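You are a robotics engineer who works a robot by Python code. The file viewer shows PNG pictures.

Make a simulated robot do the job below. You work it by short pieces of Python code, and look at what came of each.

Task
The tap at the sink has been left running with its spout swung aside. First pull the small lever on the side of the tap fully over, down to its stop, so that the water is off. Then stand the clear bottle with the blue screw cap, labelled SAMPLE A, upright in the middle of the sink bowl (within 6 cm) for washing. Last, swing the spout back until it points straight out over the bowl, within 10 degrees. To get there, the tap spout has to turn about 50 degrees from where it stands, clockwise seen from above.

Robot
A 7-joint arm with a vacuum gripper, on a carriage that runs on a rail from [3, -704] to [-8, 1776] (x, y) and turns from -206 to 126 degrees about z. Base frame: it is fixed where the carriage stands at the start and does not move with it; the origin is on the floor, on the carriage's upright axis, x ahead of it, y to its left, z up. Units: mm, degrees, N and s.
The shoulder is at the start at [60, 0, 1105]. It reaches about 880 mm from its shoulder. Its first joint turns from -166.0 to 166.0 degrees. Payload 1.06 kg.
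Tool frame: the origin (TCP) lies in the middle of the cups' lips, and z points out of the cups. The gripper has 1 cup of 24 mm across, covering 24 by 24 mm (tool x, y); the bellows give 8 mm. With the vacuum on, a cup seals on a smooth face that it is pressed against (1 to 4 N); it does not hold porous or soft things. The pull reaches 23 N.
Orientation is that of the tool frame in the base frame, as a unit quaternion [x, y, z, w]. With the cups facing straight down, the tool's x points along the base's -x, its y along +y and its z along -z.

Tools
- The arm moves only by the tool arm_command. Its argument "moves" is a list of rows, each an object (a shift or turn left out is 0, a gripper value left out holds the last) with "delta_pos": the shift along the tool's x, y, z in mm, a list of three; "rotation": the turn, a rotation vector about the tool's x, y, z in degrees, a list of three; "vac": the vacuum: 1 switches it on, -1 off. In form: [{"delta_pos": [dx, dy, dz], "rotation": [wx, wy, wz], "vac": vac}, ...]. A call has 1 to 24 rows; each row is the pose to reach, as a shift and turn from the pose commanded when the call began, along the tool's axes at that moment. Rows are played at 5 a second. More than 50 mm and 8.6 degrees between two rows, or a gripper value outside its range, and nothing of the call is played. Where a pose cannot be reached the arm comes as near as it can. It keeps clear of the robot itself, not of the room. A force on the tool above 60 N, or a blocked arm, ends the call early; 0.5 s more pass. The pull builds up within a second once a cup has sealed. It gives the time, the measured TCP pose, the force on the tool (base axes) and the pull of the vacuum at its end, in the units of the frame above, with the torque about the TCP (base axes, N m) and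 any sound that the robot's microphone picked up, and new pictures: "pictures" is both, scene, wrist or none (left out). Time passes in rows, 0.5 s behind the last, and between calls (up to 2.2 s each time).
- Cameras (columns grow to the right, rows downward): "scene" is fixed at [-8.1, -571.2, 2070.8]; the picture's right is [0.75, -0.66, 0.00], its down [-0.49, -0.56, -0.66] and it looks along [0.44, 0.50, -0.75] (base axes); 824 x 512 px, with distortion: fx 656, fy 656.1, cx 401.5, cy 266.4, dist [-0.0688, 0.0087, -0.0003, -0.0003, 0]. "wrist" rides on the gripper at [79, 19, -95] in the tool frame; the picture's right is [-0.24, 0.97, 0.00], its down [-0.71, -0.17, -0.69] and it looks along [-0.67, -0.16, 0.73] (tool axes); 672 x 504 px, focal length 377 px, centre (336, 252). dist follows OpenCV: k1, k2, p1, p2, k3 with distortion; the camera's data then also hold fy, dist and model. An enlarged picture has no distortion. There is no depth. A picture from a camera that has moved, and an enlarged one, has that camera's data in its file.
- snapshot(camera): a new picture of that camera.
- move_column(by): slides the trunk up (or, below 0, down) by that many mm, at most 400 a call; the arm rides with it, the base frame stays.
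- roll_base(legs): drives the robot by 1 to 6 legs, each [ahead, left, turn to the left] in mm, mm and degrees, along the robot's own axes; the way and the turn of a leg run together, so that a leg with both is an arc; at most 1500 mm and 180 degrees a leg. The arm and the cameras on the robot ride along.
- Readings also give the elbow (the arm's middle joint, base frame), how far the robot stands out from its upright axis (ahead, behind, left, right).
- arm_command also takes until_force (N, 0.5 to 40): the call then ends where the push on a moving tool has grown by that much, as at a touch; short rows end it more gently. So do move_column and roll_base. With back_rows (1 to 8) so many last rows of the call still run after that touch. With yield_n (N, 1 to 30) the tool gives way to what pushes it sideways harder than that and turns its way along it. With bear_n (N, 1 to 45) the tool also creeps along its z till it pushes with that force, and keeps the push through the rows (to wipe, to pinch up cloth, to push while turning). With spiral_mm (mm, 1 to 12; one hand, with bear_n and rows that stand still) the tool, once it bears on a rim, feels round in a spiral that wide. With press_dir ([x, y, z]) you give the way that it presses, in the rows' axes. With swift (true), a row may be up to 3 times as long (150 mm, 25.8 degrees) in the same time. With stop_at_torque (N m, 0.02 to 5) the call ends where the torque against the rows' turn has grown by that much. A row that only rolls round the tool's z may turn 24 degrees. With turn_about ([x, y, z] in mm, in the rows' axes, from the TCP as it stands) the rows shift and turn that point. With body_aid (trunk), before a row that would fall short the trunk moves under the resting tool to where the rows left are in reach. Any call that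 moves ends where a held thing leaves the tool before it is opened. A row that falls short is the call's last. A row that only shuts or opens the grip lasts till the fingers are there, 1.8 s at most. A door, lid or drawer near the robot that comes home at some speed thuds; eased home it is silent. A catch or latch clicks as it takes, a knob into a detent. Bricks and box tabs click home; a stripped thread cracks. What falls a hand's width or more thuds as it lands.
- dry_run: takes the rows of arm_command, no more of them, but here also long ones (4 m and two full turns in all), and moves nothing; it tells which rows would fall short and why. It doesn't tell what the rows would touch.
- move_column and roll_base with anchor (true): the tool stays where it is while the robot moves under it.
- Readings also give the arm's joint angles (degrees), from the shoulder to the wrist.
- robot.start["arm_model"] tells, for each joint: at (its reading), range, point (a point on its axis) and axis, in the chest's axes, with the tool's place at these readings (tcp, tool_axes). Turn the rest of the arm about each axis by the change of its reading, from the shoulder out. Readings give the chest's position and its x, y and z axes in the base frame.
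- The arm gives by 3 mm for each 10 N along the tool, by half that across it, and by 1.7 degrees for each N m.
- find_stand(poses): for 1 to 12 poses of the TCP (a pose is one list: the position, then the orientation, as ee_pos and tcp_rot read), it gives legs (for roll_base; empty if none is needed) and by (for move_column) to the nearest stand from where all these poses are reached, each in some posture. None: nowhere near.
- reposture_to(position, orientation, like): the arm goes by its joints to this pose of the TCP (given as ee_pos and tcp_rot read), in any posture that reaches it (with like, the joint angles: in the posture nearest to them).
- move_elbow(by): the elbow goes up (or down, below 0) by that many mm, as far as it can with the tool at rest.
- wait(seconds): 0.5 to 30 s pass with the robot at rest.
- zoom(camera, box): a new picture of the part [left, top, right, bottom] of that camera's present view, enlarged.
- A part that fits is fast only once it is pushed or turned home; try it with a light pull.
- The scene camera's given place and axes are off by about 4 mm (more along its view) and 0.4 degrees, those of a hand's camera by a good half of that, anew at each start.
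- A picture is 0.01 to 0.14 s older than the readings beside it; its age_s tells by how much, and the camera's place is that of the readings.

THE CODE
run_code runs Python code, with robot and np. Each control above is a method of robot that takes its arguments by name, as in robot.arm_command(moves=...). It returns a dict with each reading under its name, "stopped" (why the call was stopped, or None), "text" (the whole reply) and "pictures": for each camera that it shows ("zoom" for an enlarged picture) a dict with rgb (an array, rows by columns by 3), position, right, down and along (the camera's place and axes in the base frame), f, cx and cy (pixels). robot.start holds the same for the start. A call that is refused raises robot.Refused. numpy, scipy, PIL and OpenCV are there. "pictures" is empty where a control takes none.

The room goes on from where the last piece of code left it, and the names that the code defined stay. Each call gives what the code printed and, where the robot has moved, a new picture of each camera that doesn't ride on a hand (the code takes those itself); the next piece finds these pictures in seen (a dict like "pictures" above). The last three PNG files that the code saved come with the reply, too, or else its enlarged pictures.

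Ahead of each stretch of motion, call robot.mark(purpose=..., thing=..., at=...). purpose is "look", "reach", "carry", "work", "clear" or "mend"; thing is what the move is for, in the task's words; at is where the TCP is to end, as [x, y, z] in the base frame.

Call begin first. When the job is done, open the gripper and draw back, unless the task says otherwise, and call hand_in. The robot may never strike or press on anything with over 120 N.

Request:
begin()

```text
The code runs in /workdir/runs/start0.
time_s: 0.0
ee_pos: [300.9, -312.6, 1210.9]
tcp_rot: [0.0, 1.0, 0.0, 0.0]
contact_force: [0.7, -0.2, 0.9]
wrist_torque: [0.0, -0.01, -0.02]
pull: 0.0
joint angles: [62.8, 1.6, 10.6, 98.7, -0.3, 79.7, -52.1]
elbow: [86.2, -38.3, 1436.2]
trunk travel left (down, up): [-512.0, 78.0]
robot x, y, heading: [-5.9, 2.0, 0.2]
stands out: [354.0, 223.0, 1986.0, 915.0]
chest position: [-0.1, 0.0, 1106.0]
chest axes: [[1.0, 0.0, 0.0], [0.0, 1.0, 0.0], [0.0, 0.0, 1.0]]
at 0 s; pictures: scene
```

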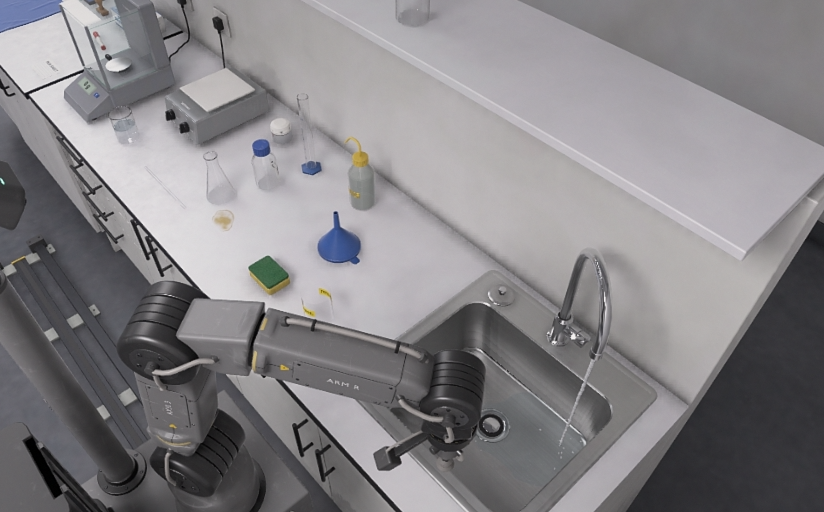

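```python
from PIL import Image
import json
s=robot.start
for k,v in s.items():
    if k not in('pictures','text'): print(k,v)
for k,p in s['pictures'].items():
    print(k,{a:b for a,b in p.items() if a!='rgb'})
def save(p,name):
    Image.fromarray(p['rgb']).save(name)
z1=robot.zoom(camera='scene',box=[520,230,660,380]); p=z1['pictures']['zoom']; print({a:b for a,b in p.items() if a!='rgb'},p['rgb'].shape); save(p,'z1.png')
z2=robot.zoom(camera='scene',box=[200,100,340,210]); p=z2['pictures']['zoom']; save(p,'z2.png')
w0=robot.snapshot(camera='wrist'); p=w0['pictures']['wrist']; save(p,'w0.png');print({a:b for a,b in p.items() if a!='rgb'})
```

```text
stopped None
time_s 0.0
ee_pos [300.9, -312.6, 1210.9]
tcp_rot [0.0, 1.0, 0.0, 0.0]
contact_force [0.7, -0.2, 0.9]
wrist_torque [0.0, -0.01, -0.02]
pull 0.0
joint angles [62.8, 1.6, 10.6, 98.7, -0.3, 79.7, -52.1]
elbow [86.2, -38.3, 1436.2]
trunk travel left (down, up) [-512.0, 78.0]
robot x, y, heading [-5.9, 2.0, 0.2]
stands out [354.0, 223.0, 1986.0, 915.0]
chest position [-0.1, 0.0, 1106.0]
chest axes [[1.0, 0.0, 0.0], [0.0, 1.0, 0.0], [0.0, 0.0, 1.0]]
arm_model {'at': [62.76, 1.64, 10.62, 98.72, -0.31, 79.67, -52.09], 'range': [[-164.0, 164.0], [-84.0, 118.0], [-147.0, 147.0], [2.0, 147.0], [-164.0, 164.0], [-115.0, 115.0], [-172.0, 172.0]], 'point': [[60.0, 0.0, -163.7], [60.0, 0.0, 0.0], [61.3, -2.5, 99.4], [87.0, -37.6, 330.2], [158.2, -129.4, 346.6], [301.1, -312.8, 304.2], [301.1, -312.8, 234.2]], 'axis': [[0.0, 0.0, -1.0], [0.8891, 0.4578, 0.0], [0.0131, -0.0255, 0.9996], [0.7895, 0.6137, 0.0053], [0.6045, -0.7762, -0.1794], [0.789, 0.6144, 0.0], [-0.0001, 0.0, -1.0]], 'slides': [False, False, False, False, False, False, False], 'tcp': [301.1, -312.8, 106.2], 'tool_axes': [[-1.0, 0.0, 0.0001], [0.0, 1.0, 0.0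], [-0.0001, 0.0, -1.0]]}
scene {'position': array([  -8.1, -571.2, 2070.8]), 'right': array([ 0.7517, -0.6595,  0.    ]), 'down': array([-0.4947, -0.5639, -0.6613]), 'along': array([ 0.4361,  0.4971, -0.7501]), 'f': 656.0, 'cx': 401.5, 'cy': 266.4, 'fy': 656.1, 'dist': array([-0.0688,  0.0087, -0.0003, -0.0003,  0.    ]), 'model': 'radial', 'age_s': 0.04}
wrist {'position': array([ 223. , -294. , 1305.3]), 'right': array([0.2353, 0.9719, 0.0015]), 'down': array([ 0.7076, -0.1724,  0.6853]), 'along': array([ 0.6662, -0.1602, -0.7284]), 'f': 376.8, 'cx': 336.0, 'cy': 252.0, 'age_s': 0.022}
{'position': array([  -8.1, -571.2, 2070.8]), 'right': array([ 0.7517, -0.6595,  0.    ]), 'down': array([-0.4947, -0.5639, -0.6613]), 'along': array([ 0.4361,  0.4971, -0.7501]), 'f': 2208.1, 'cx': -229.1, 'cy': 123.5, 'age_s': 0.04} (511, 824, 3)
{'position': array([ 223. , -294. , 1305.3]), 'right': array([0.2353, 0.9719, 0.0015]), 'down': array([ 0.7076, -0.1724,  0.6853]), 'along': array([ 0.6662, -0.1602, -0.7284]), 'f': 376.8, 'cx': 336.0, 'cy': 252.0, 'age_s': 0.022}
at 0 s; pictures: z1.png, z2.png, w0.png
```

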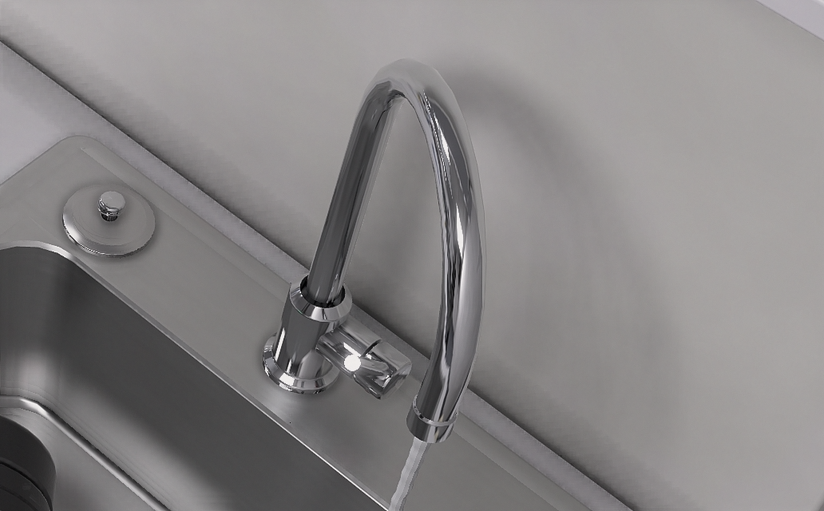

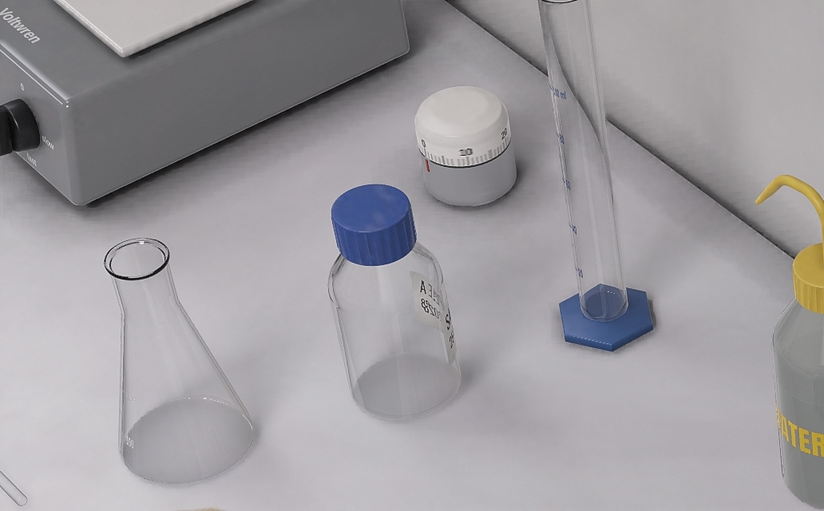

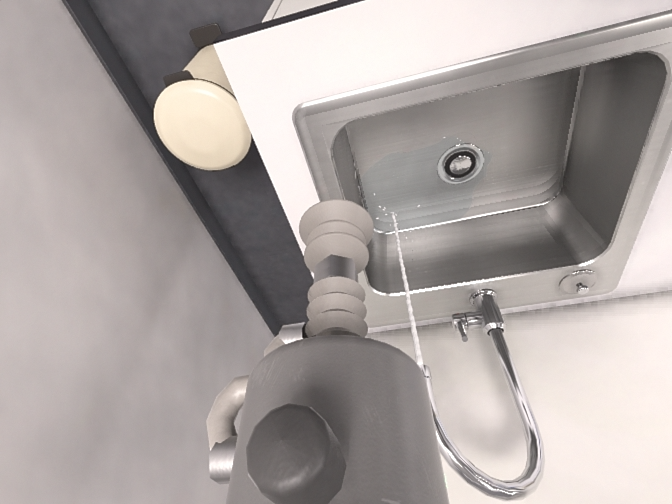

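```python
def zoom(cam,box,name):
    p=robot.zoom(camera=cam,box=box)['pictures']['zoom']; save(p,name); print(name,{a:b for a,b in p.items() if a!='rgb'},p['rgb'].shape); return p
zs=zoom('scene',[535,305,615,355],'zs.png')
zw=zoom('wrist',[430,275,530,350],'zw.png')
zw2=zoom('wrist',[350,270,662,504],'zw2.png')
```

```text
zs.png {'position': array([  -8.1, -571.2, 2070.8]), 'right': array([ 0.7517, -0.6595,  0.    ]), 'down': array([-0.4947, -0.5639, -0.6613]), 'along': array([ 0.4361,  0.4971, -0.7501]), 'f': 6620.5, 'cx': -1351.0, 'cy': -391.1, 'age_s': 0.04} (511, 824, 3)
zw.png {'position': array([ 223. , -294. , 1305.3]), 'right': array([0.2353, 0.9719, 0.0015]), 'down': array([ 0.7076, -0.1724,  0.6853]), 'along': array([ 0.6662, -0.1602, -0.7284]), 'f': 2532.4, 'cx': -631.7, 'cy': -154.6, 'age_s': 0.022} (504, 672, 3)
zw2.png {'position': array([ 223. , -294. , 1305.3]), 'right': array([0.2353, 0.9719, 0.0015]), 'down': array([ 0.7076, -0.1724,  0.6853]), 'along': array([ 0.6662, -0.1602, -0.7284]), 'f': 811.7, 'cx': -30.2, 'cy': -38.8, 'age_s': 0.022} (504, 672, 3)
at 0 s; pictures: zs.png, zw.png, zw2.png
```

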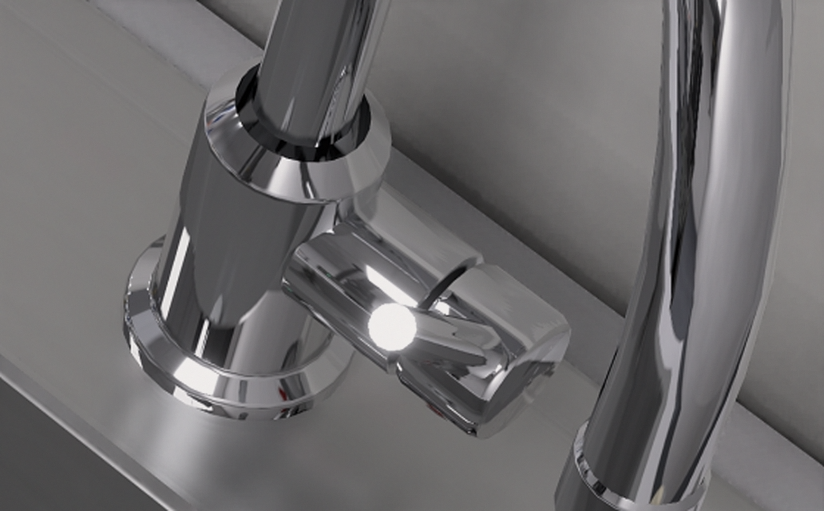

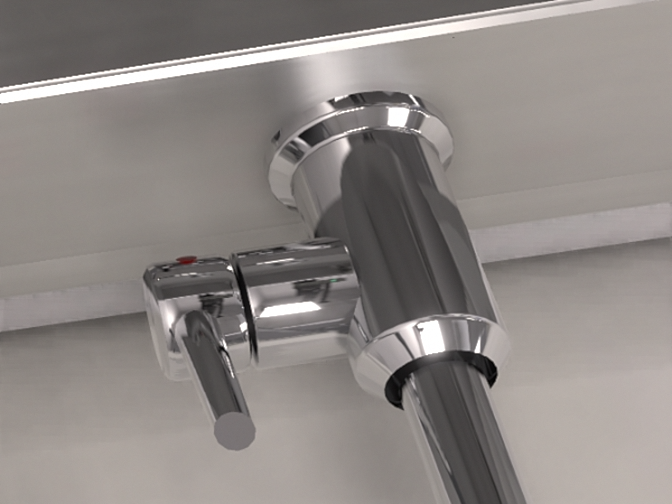

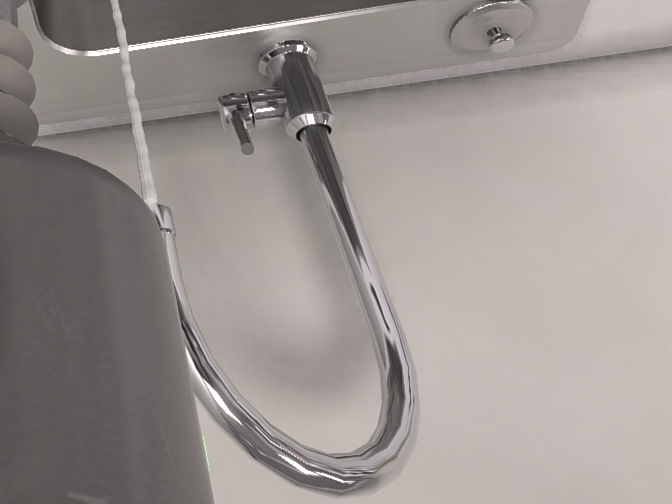

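```python
import cv2
np.set_printoptions(precision=1,suppress=True)
def ray(p,u,v):
    fx=p['f']; fy=p.get('fy',fx)
    if 'dist' in p and p['dist'] is not None:
        K=np.array([[fx,0,p['cx']],[0,fy,p['cy']],[0,0,1.]])
        x,y=cv2.undistortPoints(np.array([[[u,v]]],float),K,np.array(p['dist'],float))[0,0]
    else:
        x,y=(u-p['cx'])/fx,(v-p['cy'])/fy
    d=x*np.array(p['right'])+y*np.array(p['down'])+np.array(p['along'])
    return np.array(p['position'],float),d/np.linalg.norm(d)
def tri(*rs):
    A=np.zeros((3,3));b=np.zeros(3)
    for o,d in rs:
        M=np.eye(3)-np.outer(d,d);A+=M;b+=M@o
    X=np.linalg.solve(A,b)
    return X,[round(float(np.linalg.norm(np.cross(X-o,d))),1) for o,d in rs]
def onz(r,z):
    o,d=r; return o+d*(z-o[2])/d[2]
def proj(p,X):
    X=np.array(X,float)-np.array(p['position'])
    x=X@np.array(p['right']);y=X@np.array(p['down']);z=X@np.array(p['along'])
    x/=z;y/=z
    if 'dist' in p:
        k1,k2,p1,p2,k3=p['dist'];r2=x*x+y*y;k=1+k1*r2+k2*r2*r2
        x,y=x*k+2*p1*x*y+p2*(r2+2*x*x),y*k+p1*(r2+2*y*y)+2*p2*x*y
    return np.array([p['cx']+p['f']*x,p['cy']+p.get('fy',p['f'])*y])
S0=robot.start['pictures']['scene'];W0=w0['pictures']['wrist'];Z1=z1['pictures']['zoom'];Z2=z2['pictures']['zoom']
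print('lever tip',tri(ray(zs,392,326),ray(zw,234,431)))
print('lever root',tri(ray(zs,485,350),ray(zw,195,325)))
print('body top',tri(ray(zs,303,108),ray(zw,441,382)))
print('base',tri(ray(zs,238,325),ray(zw,360,160)))
print('plug knob',tri(ray(Z1,111,202),ray(zw2,502,44)))
print('nozzle',tri(ray(Z1,428,432),ray(zw2,155,207)))
print('drain',tri(ray(S0,491,425),ray(W0,460,163)))
zs2=zoom('scene',[350,250,700,512],'zs2.png')
zw3=zoom('wrist',[280,0,672,330],'zw3.png')
zw4=zoom('wrist',[380,320,480,400],'zw4.png')
```

```text
lever tip (array([ 779. , -214.3,  957. ]), [1.2, 1.2])
lever root (array([ 842.1, -207.6,  882.4]), [1.5, 1.5])
body top (array([ 843. , -149.6,  910.5]), [1.2, 1.2])
base (array([ 837.5, -151.7,  837.7]), [2.4, 2.4])
plug knob (array([828.7,  17.3, 859.2]), [0.4, 0.4])
nozzle (array([ 728.6, -291.7, 1022. ]), [3.1, 3.1])
drain (array([ 647.2, -148.2,  648.5]), [2.2, 2.2])
zs2.png {'position': array([  -8.1, -571.2, 2070.8]), 'right': array([ 0.8, -0.7,  0. ]), 'down': array([-0.5, -0.6, -0.7]), 'along': array([ 0.4,  0.5, -0.8]), 'f': 1249.0, 'cx': 170.0, 'cy': 31.5, 'age_s': 0.04} (511, 824, 3)
zw3.png {'position': array([ 223. , -294. , 1305.3]), 'right': array([0.2, 1. , 0. ]), 'down': array([ 0.7, -0.2,  0.7]), 'along': array([ 0.7, -0.2, -0.7]), 'f': 575.5, 'cx': 158.8, 'cy': 384.9, 'age_s': 0.022} (504, 672, 3)
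zw4.png {'position': array([ 223. , -294. , 1305.3]), 'right': array([0.2, 1. , 0. ]), 'down': array([ 0.7, -0.2,  0.7]), 'along': array([ 0.7, -0.2, -0.7]), 'f': 2374.1, 'cx': -256.2, 'cy': -428.4, 'age_s': 0.022} (504, 672, 3)
at 0 s; pictures: zs2.png, zw3.png, zw4.png
```

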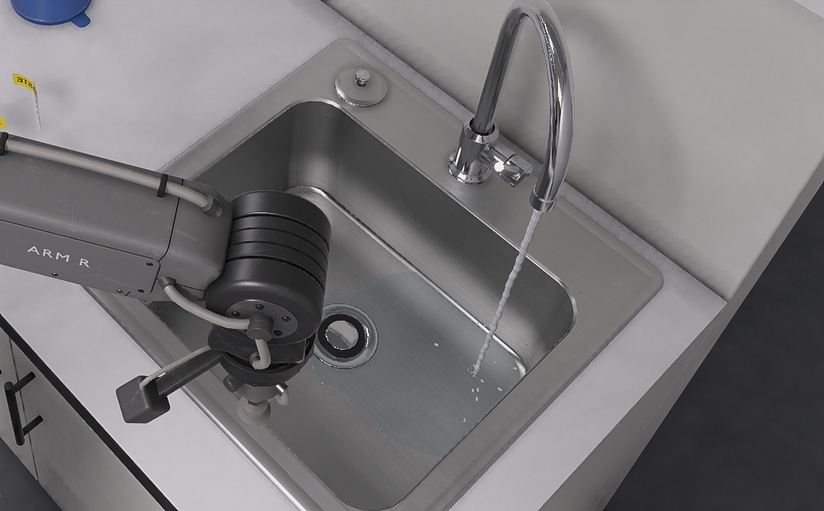

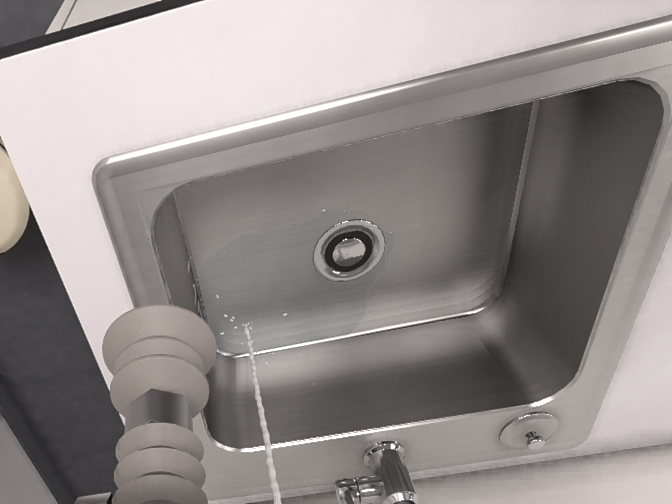

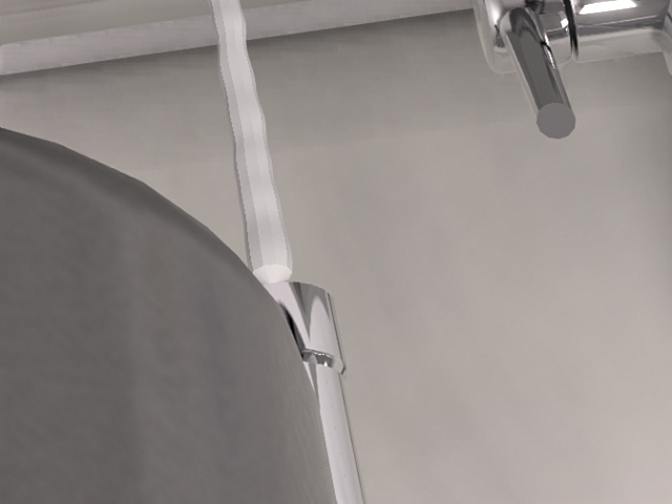

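```python
zw5=zoom('wrist',[420,133,500,193],'zw5.png')
zs3=zoom('scene',[360,340,540,490],'zs3.png')
zs4=zoom('scene',[455,400,535,450],'zs4.png')
```

```text
zw5.png {'position': array([ 223. , -294. , 1305.3]), 'right': array([0.2, 1. , 0. ]), 'down': array([ 0.7, -0.2,  0.7]), 'along': array([ 0.7, -0.2, -0.7]), 'f': 3165.5, 'cx': -705.6, 'cy': 999.6, 'age_s': 0.022} (504, 672, 3)
zs3.png {'position': array([  -8.1, -571.2, 2070.8]), 'right': array([ 0.8, -0.7,  0. ]), 'down': array([-0.5, -0.6, -0.7]), 'along': array([ 0.4,  0.5, -0.8]), 'f': 2198.0, 'cx': 247.3, 'cy': -246.8, 'age_s': 0.04} (511, 824, 3)
zs4.png {'position': array([  -8.1, -571.2, 2070.8]), 'right': array([ 0.8, -0.7,  0. ]), 'down': array([-0.5, -0.6, -0.7]), 'along': array([ 0.4,  0.5, -0.8]), 'f': 6563.8, 'cx': -530.5, 'cy': -1341.5, 'age_s': 0.04} (511, 824, 3)
at 0 s; pictures: zw5.png, zs3.png, zs4.png
```

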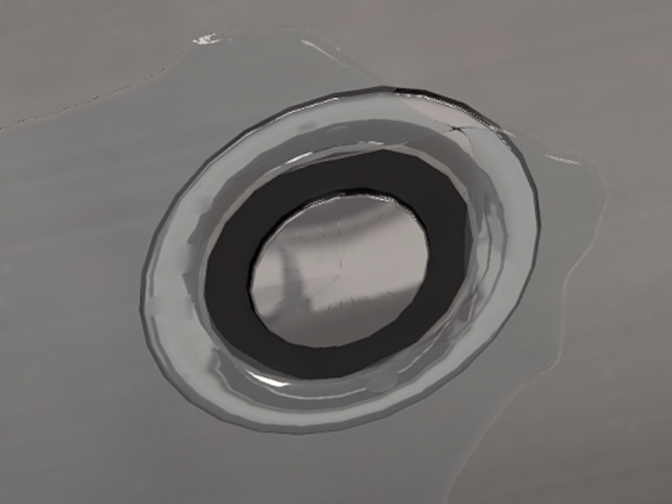

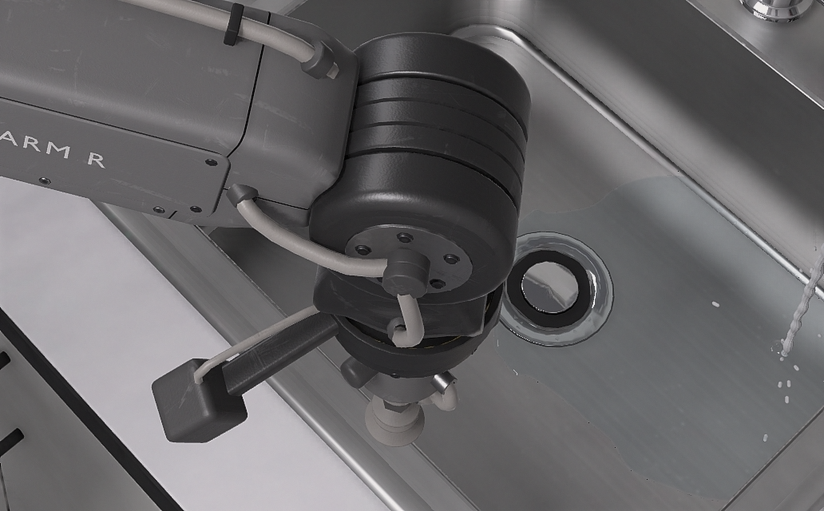

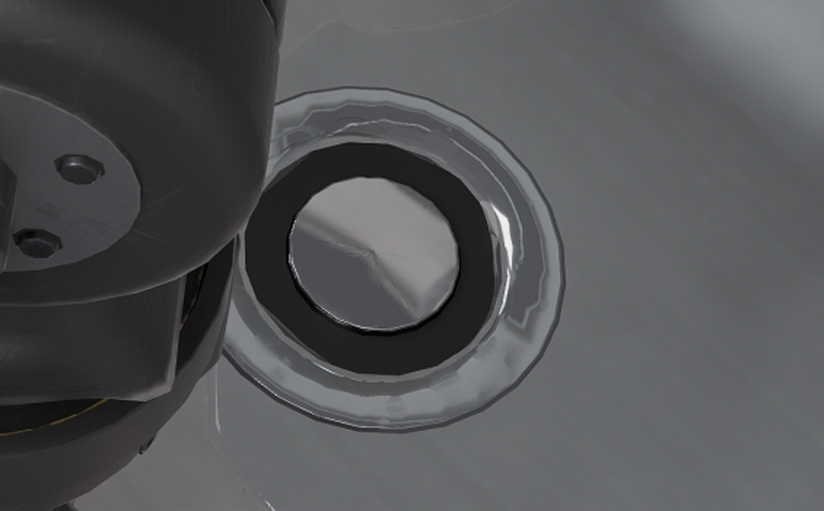

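```python
def projN(p,X):
    X=X-np.array(p['position'])
    x=X@np.array(p['right']);y=X@np.array(p['down']);z=X@np.array(p['along'])
    x=x/z;y=y/z
    if 'dist' in p:
        k1,k2,p1,p2,k3=p['dist'];r2=x*x+y*y;k=1+k1*r2+k2*r2*r2
        x,y=x*k+2*p1*x*y+p2*(r2+2*x*x),y*k+p1*(r2+2*y*y)+2*p2*x*y
    return p['cx']+p['f']*x,p['cy']+p.get('fy',p['f'])*y
def ortho(p,z,xr,yr,sc=1.3,grid=50):
    ys=np.arange(yr[1],yr[0],-1/sc);xs=np.arange(xr[1],xr[0],-1/sc)
    Y,X=np.meshgrid(ys,xs);P=np.stack([X,Y,np.full_like(X,z)],-1)
    u,v=projN(p,P)
    im=cv2.remap(p['rgb'],u.astype('f4'),v.astype('f4'),cv2.INTER_CUBIC).copy()
    for x in range(int(np.ceil(xr[0]/grid)*grid),xr[1],grid):
        r=int((xr[1]-x)*sc);cv2.putText(im,str(x),(0,r),0,.35,(255,0,0))
        for y in range(int(np.ceil(yr[0]/grid)*grid),yr[1],grid):
            c=int((yr[1]-y)*sc);cv2.circle(im,(c,r),1,(255,0,0),-1);cv2.putText(im,str(y),(c,10),0,.35,(255,0,0))
    return im
print('drain',tri(ray(zs4,373,254),ray(zw5,340,270)))
Image.fromarray(ortho(zs2,835,(380,950),(-500,180))).save('o1.png')
Image.fromarray(ortho(zw3,835,(380,950),(-500,180))).save('o2.png')
print('tcp in scene',proj(zs3,robot.start['ee_pos']),'tcp in wrist',proj(W0,robot.start['ee_pos']))
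for z in (825,835,845): print(onz(ray(Z2,408,382),z))
for z in (950,960,970,980): print(onz(ray(Z2,371,208),z))
```

```text
drain (array([ 640.5, -152.5,  665.6]), [3.4, 3.4])
tcp in scene [396.7 406.5] tcp in wrist [336.3 232.6]
[642.1 747.9 825. ]
[636.8 737.3 835. ]
[631.6 726.7 845. ]
[647.3 761.2 950. ]
[641.5 749.3 960. ]
[635.6 737.4 970. ]
[629.8 725.5 980. ]
at 0 s; pictures: o1.png, o2.png
```

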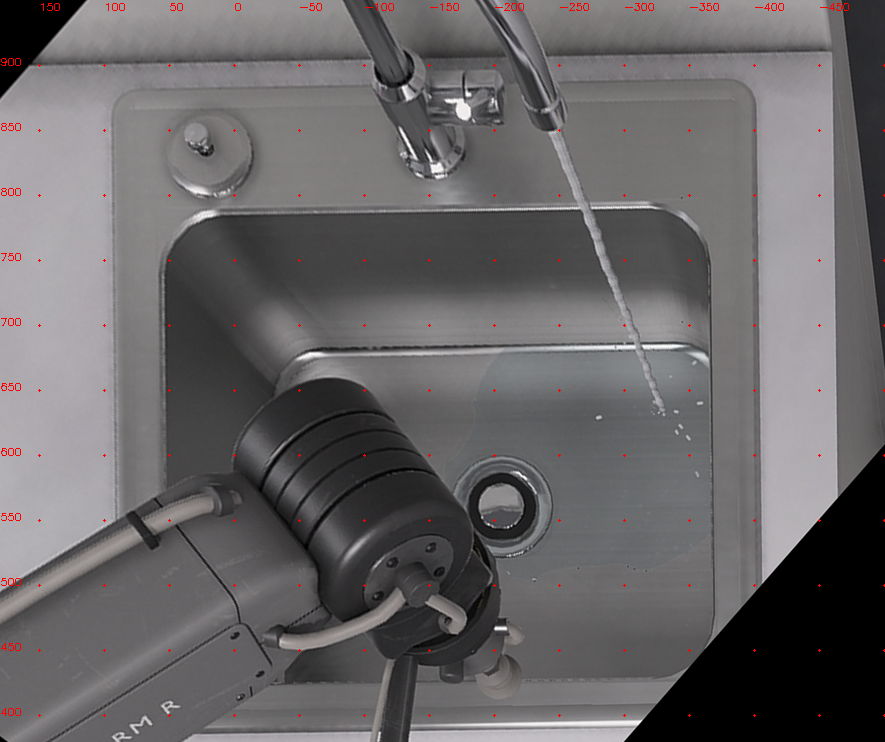

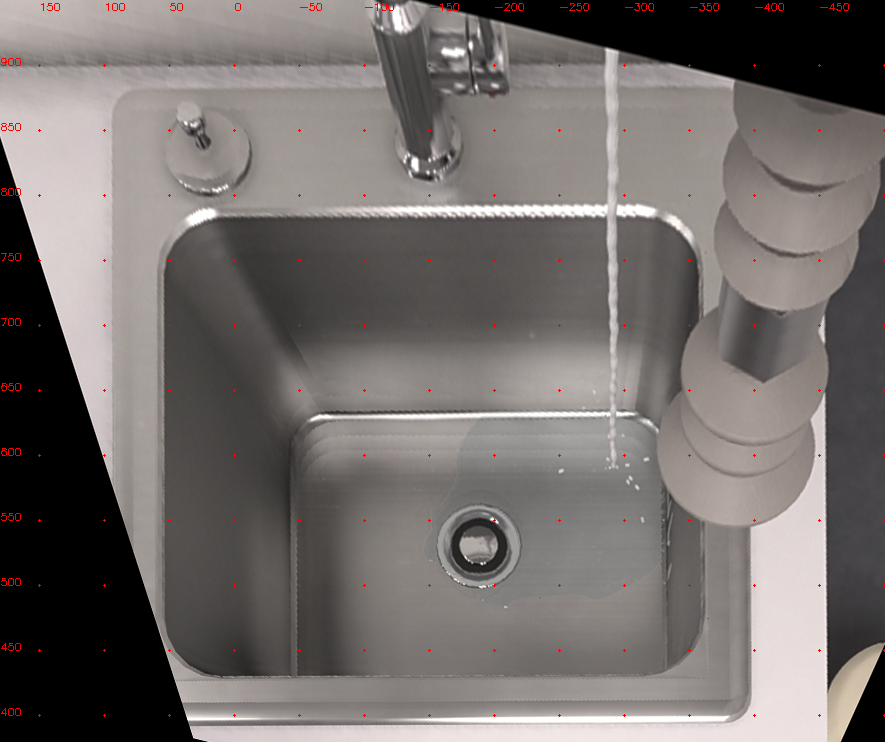

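```python
from scipy.spatial.transform import Rotation as Rot, Slerp
def onplane(r,p0,n):
    o,d=r;n=np.array(n,float);return o+d*((np.array(p0)-o)@n)/(d@n)
print('shelf back',onplane(ray(S0,600,35),(902,0,0),(1,0,0)),onplane(ray(S0,810,160),(902,0,0),(1,0,0)))
zsh=onplane(ray(S0,810,160),(902,0,0),(1,0,0))[2]
print('shelf front',onz(ray(S0,744,252),zsh),onz(ray(S0,330,8),zsh))
n=np.array([0.783,-0.622,0])
for uv in [(330,170),(365,270),(398,390),(385,450),(335,475),(270,455),(215,405)]:
    print('spout w',onplane(ray(zw2,*uv),(840,-150,0),n))
for uv in [(325,280),(360,160),(385,90),(410,75),(445,120),(463,220),(455,340),(430,425)]:
    print('spout s',onplane(ray(Z1,*uv),(840,-153,0),n))
# gripper outline
tcp=np.array(robot.start['ee_pos'])
for b in (0,5,10,15,20,25,30,35,40,45,50,55,60,70):
    X=tcp+[0,0,b];dep=(X-W0['position'])@W0['along'];print(b,proj(W0,X),'mm/px',round(dep/W0['f'],3))
print(robot.dry_run.__doc__)
```

```text
shelf back [ 902.   -36.1 1517.3] [ 902.  -418.2 1489. ]
shelf front [ 662.3 -445.7 1489. ] [ 649.7  378.3 1489. ]
spout w [ 842.8 -146.5  946.5]
spout w [ 841.4 -148.3 1030.3]
spout w [ 834.7 -156.6 1113.2]
spout w [ 816.2 -180.  1151.2]
spout w [ 787.3 -216.3 1169.3]
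spout w [ 759.6 -251.2 1164.3]
spout w [ 739.9 -276.  1142.9]
spout s [ 841.6 -150.9  922.3]
spout s [ 843.4 -148.7 1039.7]
spout s [ 840.7 -152.1 1108.3]
spout s [ 825.1 -171.7 1148.5]
spout s [ 790.1 -215.9 1173.6]
spout s [ 755.9 -258.9 1155.3]
spout s [ 733.2 -287.5 1097.2]
spout s [ 727.9 -294.1 1027.6]
0 [336.3 232.6] mm/px 0.328
5 [336.4 242.8] mm/px 0.318
10 [336.4 253.6] mm/px 0.309
15 [336.4 265.1] mm/px 0.299
20 [336.5 277.4] mm/px 0.289
25 [336.5 290.5] mm/px 0.28
30 [336.6 304.5] mm/px 0.27
35 [336.6 319.7] mm/px 0.26
40 [336.7 335.9] mm/px 0.251
45 [336.7 353.5] mm/px 0.241
50 [336.8 372.5] mm/px 0.231
55 [336.9 393.2] mm/px 0.222
60 [336.9 415.8] mm/px 0.212
70 [337.1 467.8] mm/px 0.193
None
at 0 s; pictures: none, as the robot has not moved
```

```python
def unit(v): v=np.array(v,float);return v/np.linalg.norm(v)
R0=Rot.from_quat([0,1,0,0])
def Rdir(d,roll=0):
    d=unit(d);a=np.cross([0,0,-1],d);s=np.linalg.norm(a)
    R=R0 if s<1e-9 else Rot.from_rotvec(a/s*np.arctan2(s,-d[2]))*R0
    return R*Rot.from_euler('z',roll,degrees=True)
cmd={'p':np.array(robot.start['ee_pos']),'R':R0}
def rows_of(poses,vac=None,base=None):
    p0,Rc=(cmd['p'],cmd['R']) if base is None else base
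    out=[]
    for p,R in poses:
        r={'delta_pos':[float(x) for x in Rc.inv().apply(np.array(p)-p0)],'rotation':[float(x) for x in (Rc.inv()*R).as_rotvec(degrees=True)]}
        if vac is not None:r['vac']=vac
        out.append(r)
    return out
def prof(n,a=0.25):
    t=np.linspace(0,1,2001);v=np.minimum(1,np.minimum(t,1-t)/a);v=0.5-0.5*np.cos(np.pi*v)+0.08;s=np.cumsum(v);s=(s-s[0])/(s[-1]-s[0])
    return np.interp(np.arange(1,n+1)/n,t,s)
def bez(pts,m=400):
    pts=np.array(pts,float);t=np.linspace(0,1,m)[:,None,None];P=np.repeat(pts[None],m,0)
    while P.shape[1]>1:P=P[:,:-1]*(1-t)+P[:,1:]*t
    return P[:,0]
def path(pts,R1,n,start=None,rspan=(0,1)):
    p0,Ra=(cmd['p'],cmd['R']) if start is None else start
    C=bez([p0]+list(pts));L=np.r_[0,np.cumsum(np.linalg.norm(np.diff(C,axis=0),axis=1))];L/=L[-1]
    sl=Slerp([0,1],Rot.concatenate([Ra,R1]))
    return [(np.array([np.interp(s,L,C[:,i]) for i in range(3)]),sl(float(np.clip((s-rspan[0])/(rspan[1]-rspan[0]),0,1)))) for s in prof(n)]
def steps(poses,start=None):
    P=[(cmd['p'],cmd['R']) if start is None else start]+poses
    return max(np.linalg.norm(b[0]-a[0]) for a,b in zip(P,P[1:])),max(np.degrees((a[1].inv()*b[1]).magnitude()) for a,b in zip(P,P[1:]))
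def go(poses,vac=None,**kw):
    global last
    last=robot.arm_command(moves=rows_of(poses,vac),**kw)
    if last['stopped'] is None: cmd['p'],cmd['R']=np.array(poses[-1][0],float),poses[-1][1]
    else: cmd['p'],cmd['R']=np.array(last['ee_pos']),Rot.from_quat(last['tcp_rot'])
    print(last['text']);return last
dL=unit([0.58,-0.71,-0.40]);RL=Rdir(dL)
print(RL.as_matrix().round(2).tolist())
piv=np.array([841,-211,883.])
def lever_tcp(th,r=80,off=17,over=14):
    th=np.radians(th);l=np.array([-np.sin(th),0,np.cos(th)]);n=unit(np.cross(l,dL))
    return piv+r*l+off*n+over*dL
for th in (30,40,60,90,110):print(th,lever_tcp(th))
Pin=lever_tcp(40,off=28);P1=Pin-95*dL;print(Pin,P1)
ps=path([[520,-170,1130],P1],RL,18);print(steps(ps))
print(robot.dry_run(moves=rows_of(ps+[(Pin,RL)]+[(lever_tcp(t),RL) for t in (40,60,90,110)]))['text'])
```

```text
[[-0.76, 0.29, 0.58], [-0.29, 0.64, -0.71], [-0.58, -0.71, -0.4]]
30 [ 822.7 -214.3  954.5]
40 [ 810.3 -216.6  949.3]
60 [ 788.3 -222.3  932.1]
90 [ 769.1 -229.3  892.2]
110 [ 769.4 -231.6  862.5]
[ 818.4 -213.8  956.1] [ 763.3 -146.4  994.1]
(np.float64(39.22053492891998), np.float64(4.802029193625577))
every row is in reach
at 0 s; pictures: scene
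```

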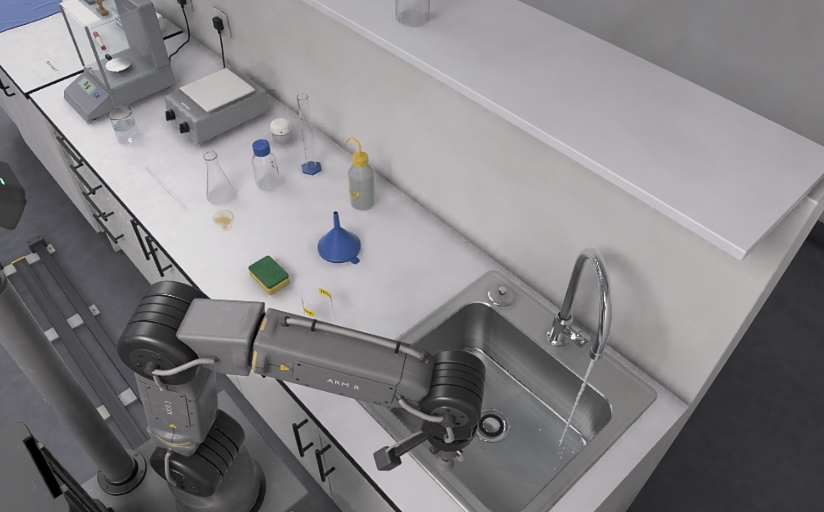

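```python
robot.mark(purpose='reach',thing='small lever on the side of the tap',at=[float(x) for x in Pin])
ps=path([[600,-140,1100],P1],RL,18)
r=go(ps,pictures='wrist')
W1=r['pictures']['wrist'];save(W1,'w1.png')
u,v=proj(W1,[810,-205,920]);print(u,v)
zw6=zoom('wrist',[int(u-120),max(0,int(v-90)),int(u+120),max(0,int(v-90))+180],'zw6.png')
```

```text
time_s: 4.0
ee_pos: [762.5, -147.1, 994.8]
tcp_rot: [-0.001, 0.837, -0.425, 0.345]
contact_force: [-0.4, -0.4, 0.0]
wrist_torque: [-0.01, 0.02, 0.0]
pull: 0.1
joint angles: [5.1, 55.7, 7.3, 73.2, -98.9, 48.3, 70.2]
elbow: [351.5, -21.2, 1261.4]
joints allow a turn about the tool's z of: [100.0, -240.0]
trunk travel left (down, up): [-512.0, 78.0]
robot x, y, heading: [-5.9, 2.0, 0.2]
stands out: [774.0, 223.0, 1986.0, 915.0]
chest position: [-0.1, -0.1, 1105.9]
chest axes: [[1.0, 0.0, 0.0], [0.0, 1.0, 0.0001], [0.0, -0.0001, 1.0]]
385.46207621886424 47.81807906276393
zw6.png {'position': array([652.3, -90.4, 973.4]), 'right': array([ 0.5,  0.7, -0.6]), 'down': array([0.1, 0.6, 0.8]), 'along': array([ 0.9, -0.4,  0.2]), 'f': 1055.2, 'cx': 198.8, 'cy': 705.6, 'age_s': 0.035} (504, 672, 3)
at 4 s; pictures: scene, w1.png, zw6.png
```

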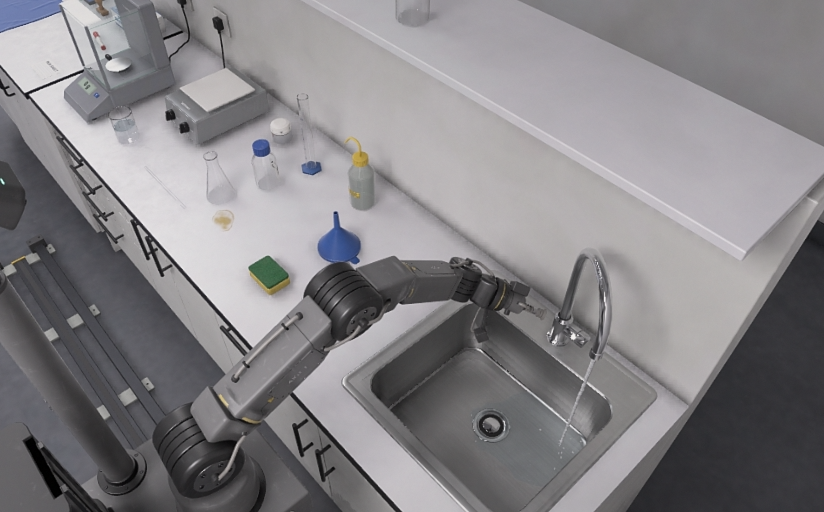

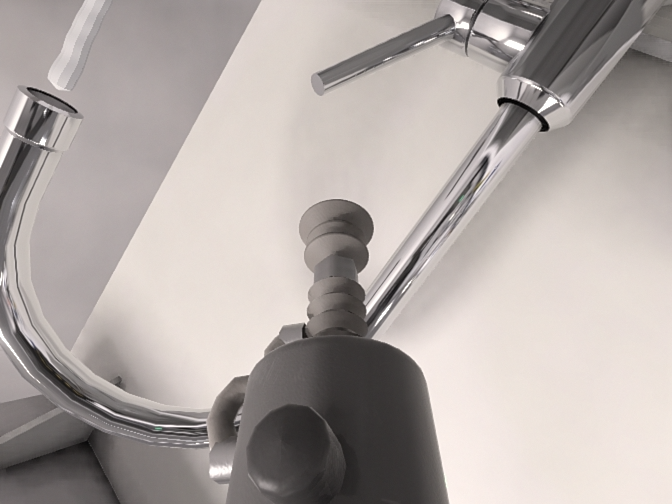

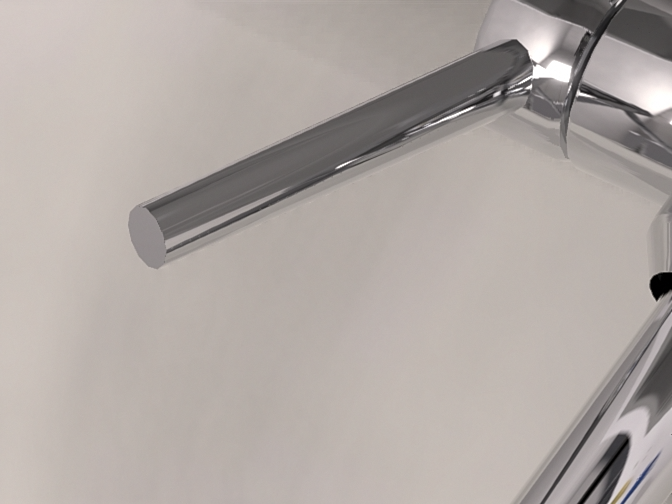

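```python
print('tip',tri(ray(zs,392,326),ray(zw,234,431),ray(zw6,147,237)),tri(ray(zw,234,431),ray(zw6,147,237)))
print('root',tri(ray(zs,482,350),ray(zw,197,327),ray(zw6,512,70)))
print('body top',tri(ray(zs,303,108),ray(zw,441,382),ray(W1,523,117)))
print('nozzle',tri(ray(Z1,428,432),ray(zw4,292,295),ray(W1,50,103)),tri(ray(Z1,428,432),ray(W1,50,103)))
zs5=zoom('scene',[480,270,620,370],'zs5.png')
print(proj(zs5,last['ee_pos']))
zs6=zoom('scene',[330,250,680,512],'zs6.png')
```

```text
tip (array([ 786.7, -211.6,  951.5]), [3.7, 1.2, 3.1]) (array([ 789.8, -211.4,  951.8]), [1.0, 1.0])
root (array([ 843.7, -206.2,  882.8]), [3.2, 0.6, 2.9])
body top (array([ 849.2, -146.3,  906.1]), [3.5, 0.9, 3.4])
nozzle (array([ 732.4, -289.8, 1022.4]), [6.2, 2.2, 4.8]) (array([ 732.5, -291.8, 1022.8]), [5.4, 5.4])
zs5.png {'position': array([  -8.1, -571.2, 2070.8]), 'right': array([ 0.8, -0.7,  0. ]), 'down': array([-0.5, -0.6, -0.7]), 'along': array([ 0.4,  0.5, -0.8]), 'f': 3318.8, 'cx': -345.1, 'cy': -18.2, 'age_s': 0.019} (511, 824, 3)
[389.2 205.3]
zs6.png {'position': array([  -8.1, -571.2, 2070.8]), 'right': array([ 0.8, -0.7,  0. ]), 'down': array([-0.5, -0.6, -0.7]), 'along': array([ 0.4,  0.5, -0.8]), 'f': 1251.5, 'cx': 208.9, 'cy': 31.4, 'age_s': 0.019} (511, 824, 3)
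at 4 s; pictures: zs5.png, zs6.png
```

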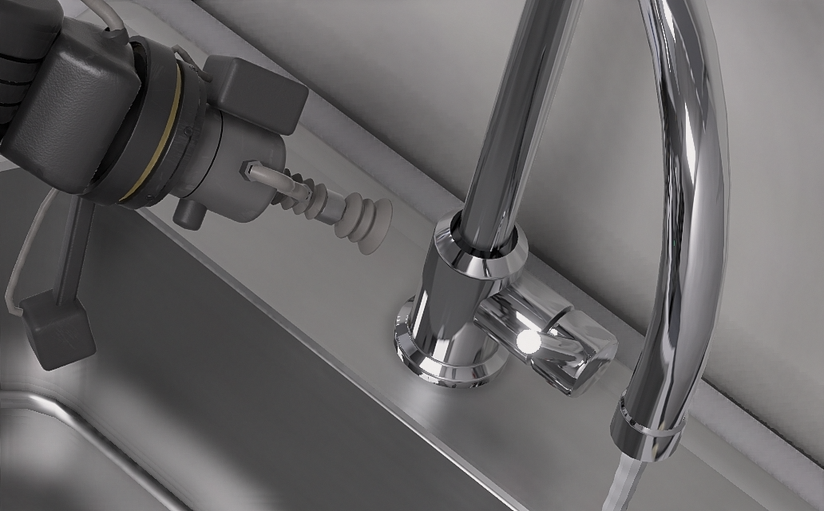

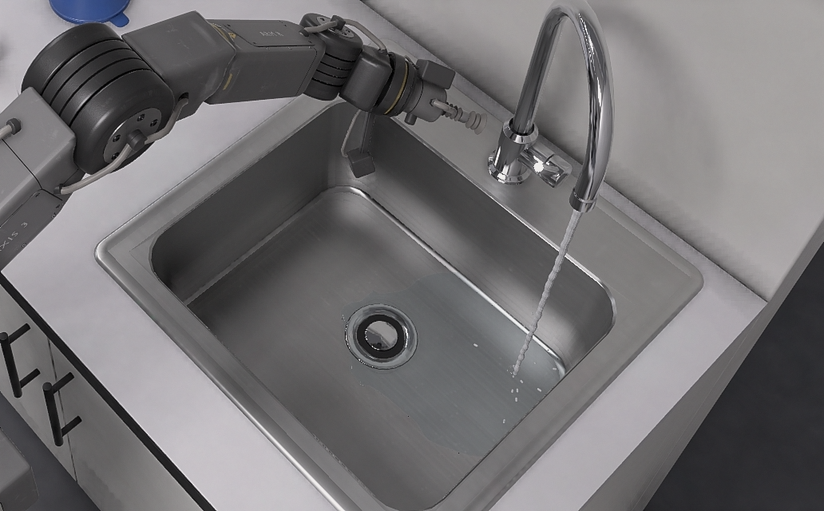

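```python
zs7=zoom('scene',[495,272,555,322],'zs7.png')
```

```text
zs7.png {'position': array([  -8.1, -571.2, 2070.8]), 'right': array([ 0.8, -0.7,  0. ]), 'down': array([-0.5, -0.6, -0.7]), 'along': array([ 0.4,  0.5, -0.8]), 'f': 6666.6, 'cx': -847.4, 'cy': -57.0, 'age_s': 0.019} (511, 824, 3)
at 4 s; pictures: zs7.png
```

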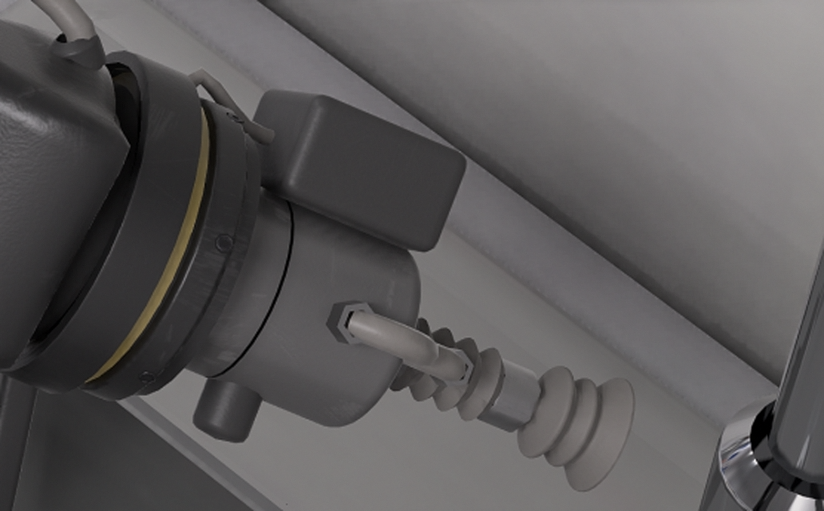

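```python
from scipy.optimize import least_squares
tcp1=np.array(last['ee_pos']);Rt1=Rot.from_quat(last['tcp_rot'])
cal=np.zeros(12)
def fix(p,c=None):
    c=cal if c is None else c
    sc=abs(p['position'][2]-2070.8)<1
    k=c[:6] if sc else c[6:]
    M=np.array([p['right'],p['down'],p['along']]).T
    M2=M@Rot.from_rotvec(k[:3],degrees=True).as_matrix()
    q=dict(p);q['position']=np.array(p['position'])+M@k[3:];q['right'],q['down'],q['along']=M2.T
    return q
obs={'tip':[(zs,392,326),(zw,234,431),(zw6,147,237)],
 'top':[(zs,303,108),(zw,441,382),(W1,523,117)],
 'drain':[(zs4,373,254),(zw5,340,270)],
 'knob':[(Z1,111,202),(zw2,502,44)],
 'nozzle':[(zs5,647,432),(W1,50,103)]}
known=[((zs3,395,421),robot.start['ee_pos']),((zs7,600,435),tcp1)]
def res(c):
    out=list(c[:3]/0.3)+list(c[3:6]/np.array([3,3,5]))+list(c[6:9]/0.18)+list(c[9:]/1.5)
    for k,o in obs.items():
        rs=[ray(fix(p,c),u,v) for p,u,v in o];X,_=tri(*rs)
        for oo,d in rs: out+=list(np.cross(X-oo,d)/(0.5 if k in('tip','drain') else 1.0))
    for (p,u,v),X in known:
        oo,d=ray(fix(p,c),u,v);out+=list(np.cross(np.array(X)-oo,d)/0.8)
    return np.array(out)
sol=least_squares(res,np.zeros(12));cal=sol.x;print(cal.round(2).tolist(),sol.cost)
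for k,o in obs.items(): print(k,tri(*[ray(fix(p),u,v) for p,u,v in o]))
print('root',tri(ray(fix(zs),482,350),ray(fix(zw),197,327),ray(fix(zw6),512,70)))
print('base',tri(ray(fix(zs),238,325),ray(fix(zw),360,160)))
ty=Rt1.apply([0,1,0])
for nm,uv,y in [('box',(467,158),-11),('box',(432,252),-11),('box',(322,97),-11),('box',(282,192),-11),('box',(265,92),11),('body',(345,425),0),('body',(415,265),0),('knob',(218,435),0),('flange',(120,55),0),('flange',(60,392),0),('hex',(535,400),0),('hex',(490,390),0),('fit',(350,322),-22),('fit2',(462,370),-8)]:
    X=onplane(ray(fix(zs7),*uv),tcp1+y*ty,ty);print(nm,Rt1.inv().apply(X-tcp1))
```

```text
[0.44, 0.25, 0.33, -1.22, 0.03, -3.24, -0.23, 0.01, -0.02, 0.3, 0.84, -0.31] 4.682861016250189
tip (array([ 792.3, -211.5,  953.4]), [0.1, 0.1, 0.0])
top (array([ 859.5, -145.1,  905.3]), [0.3, 0.4, 0.6])
drain (array([ 656.9, -145.6,  650.4]), [0.1, 0.1])
knob (array([852.1,  28.6, 846.4]), [0.1, 0.1])
nozzle (array([ 738.3, -291.8, 1028.3]), [0.4, 0.4])
root (array([ 851. , -205.8,  883.4]), [1.1, 1.3, 0.7])
base (array([ 855.3, -146.8,  829.6]), [0.9, 0.9])
box [-39.7 -11.  -53.8]
box [-19.5 -11.  -53.5]
box [-39.5 -11.  -87.2]
box [-18.8 -11.  -87.8]
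box [-38.2  11.  -90.4]
body [ 18.7  -0.  -52.8]
body [-16.7   0.  -51.3]
knob [ 30.4  -0.  -77.3]
flange [ -32.5   -0.  -126. ]
flange [  34.5   -0.  -111.8]
hex [ -0.9   0.  -16.5]
hex [  0.8   0.  -26.4]
fit [  0.7 -22.  -68.8]
fit2 [ -0.2  -8.  -37.1]
at 4 s; pictures: none, as the robot has not moved
```

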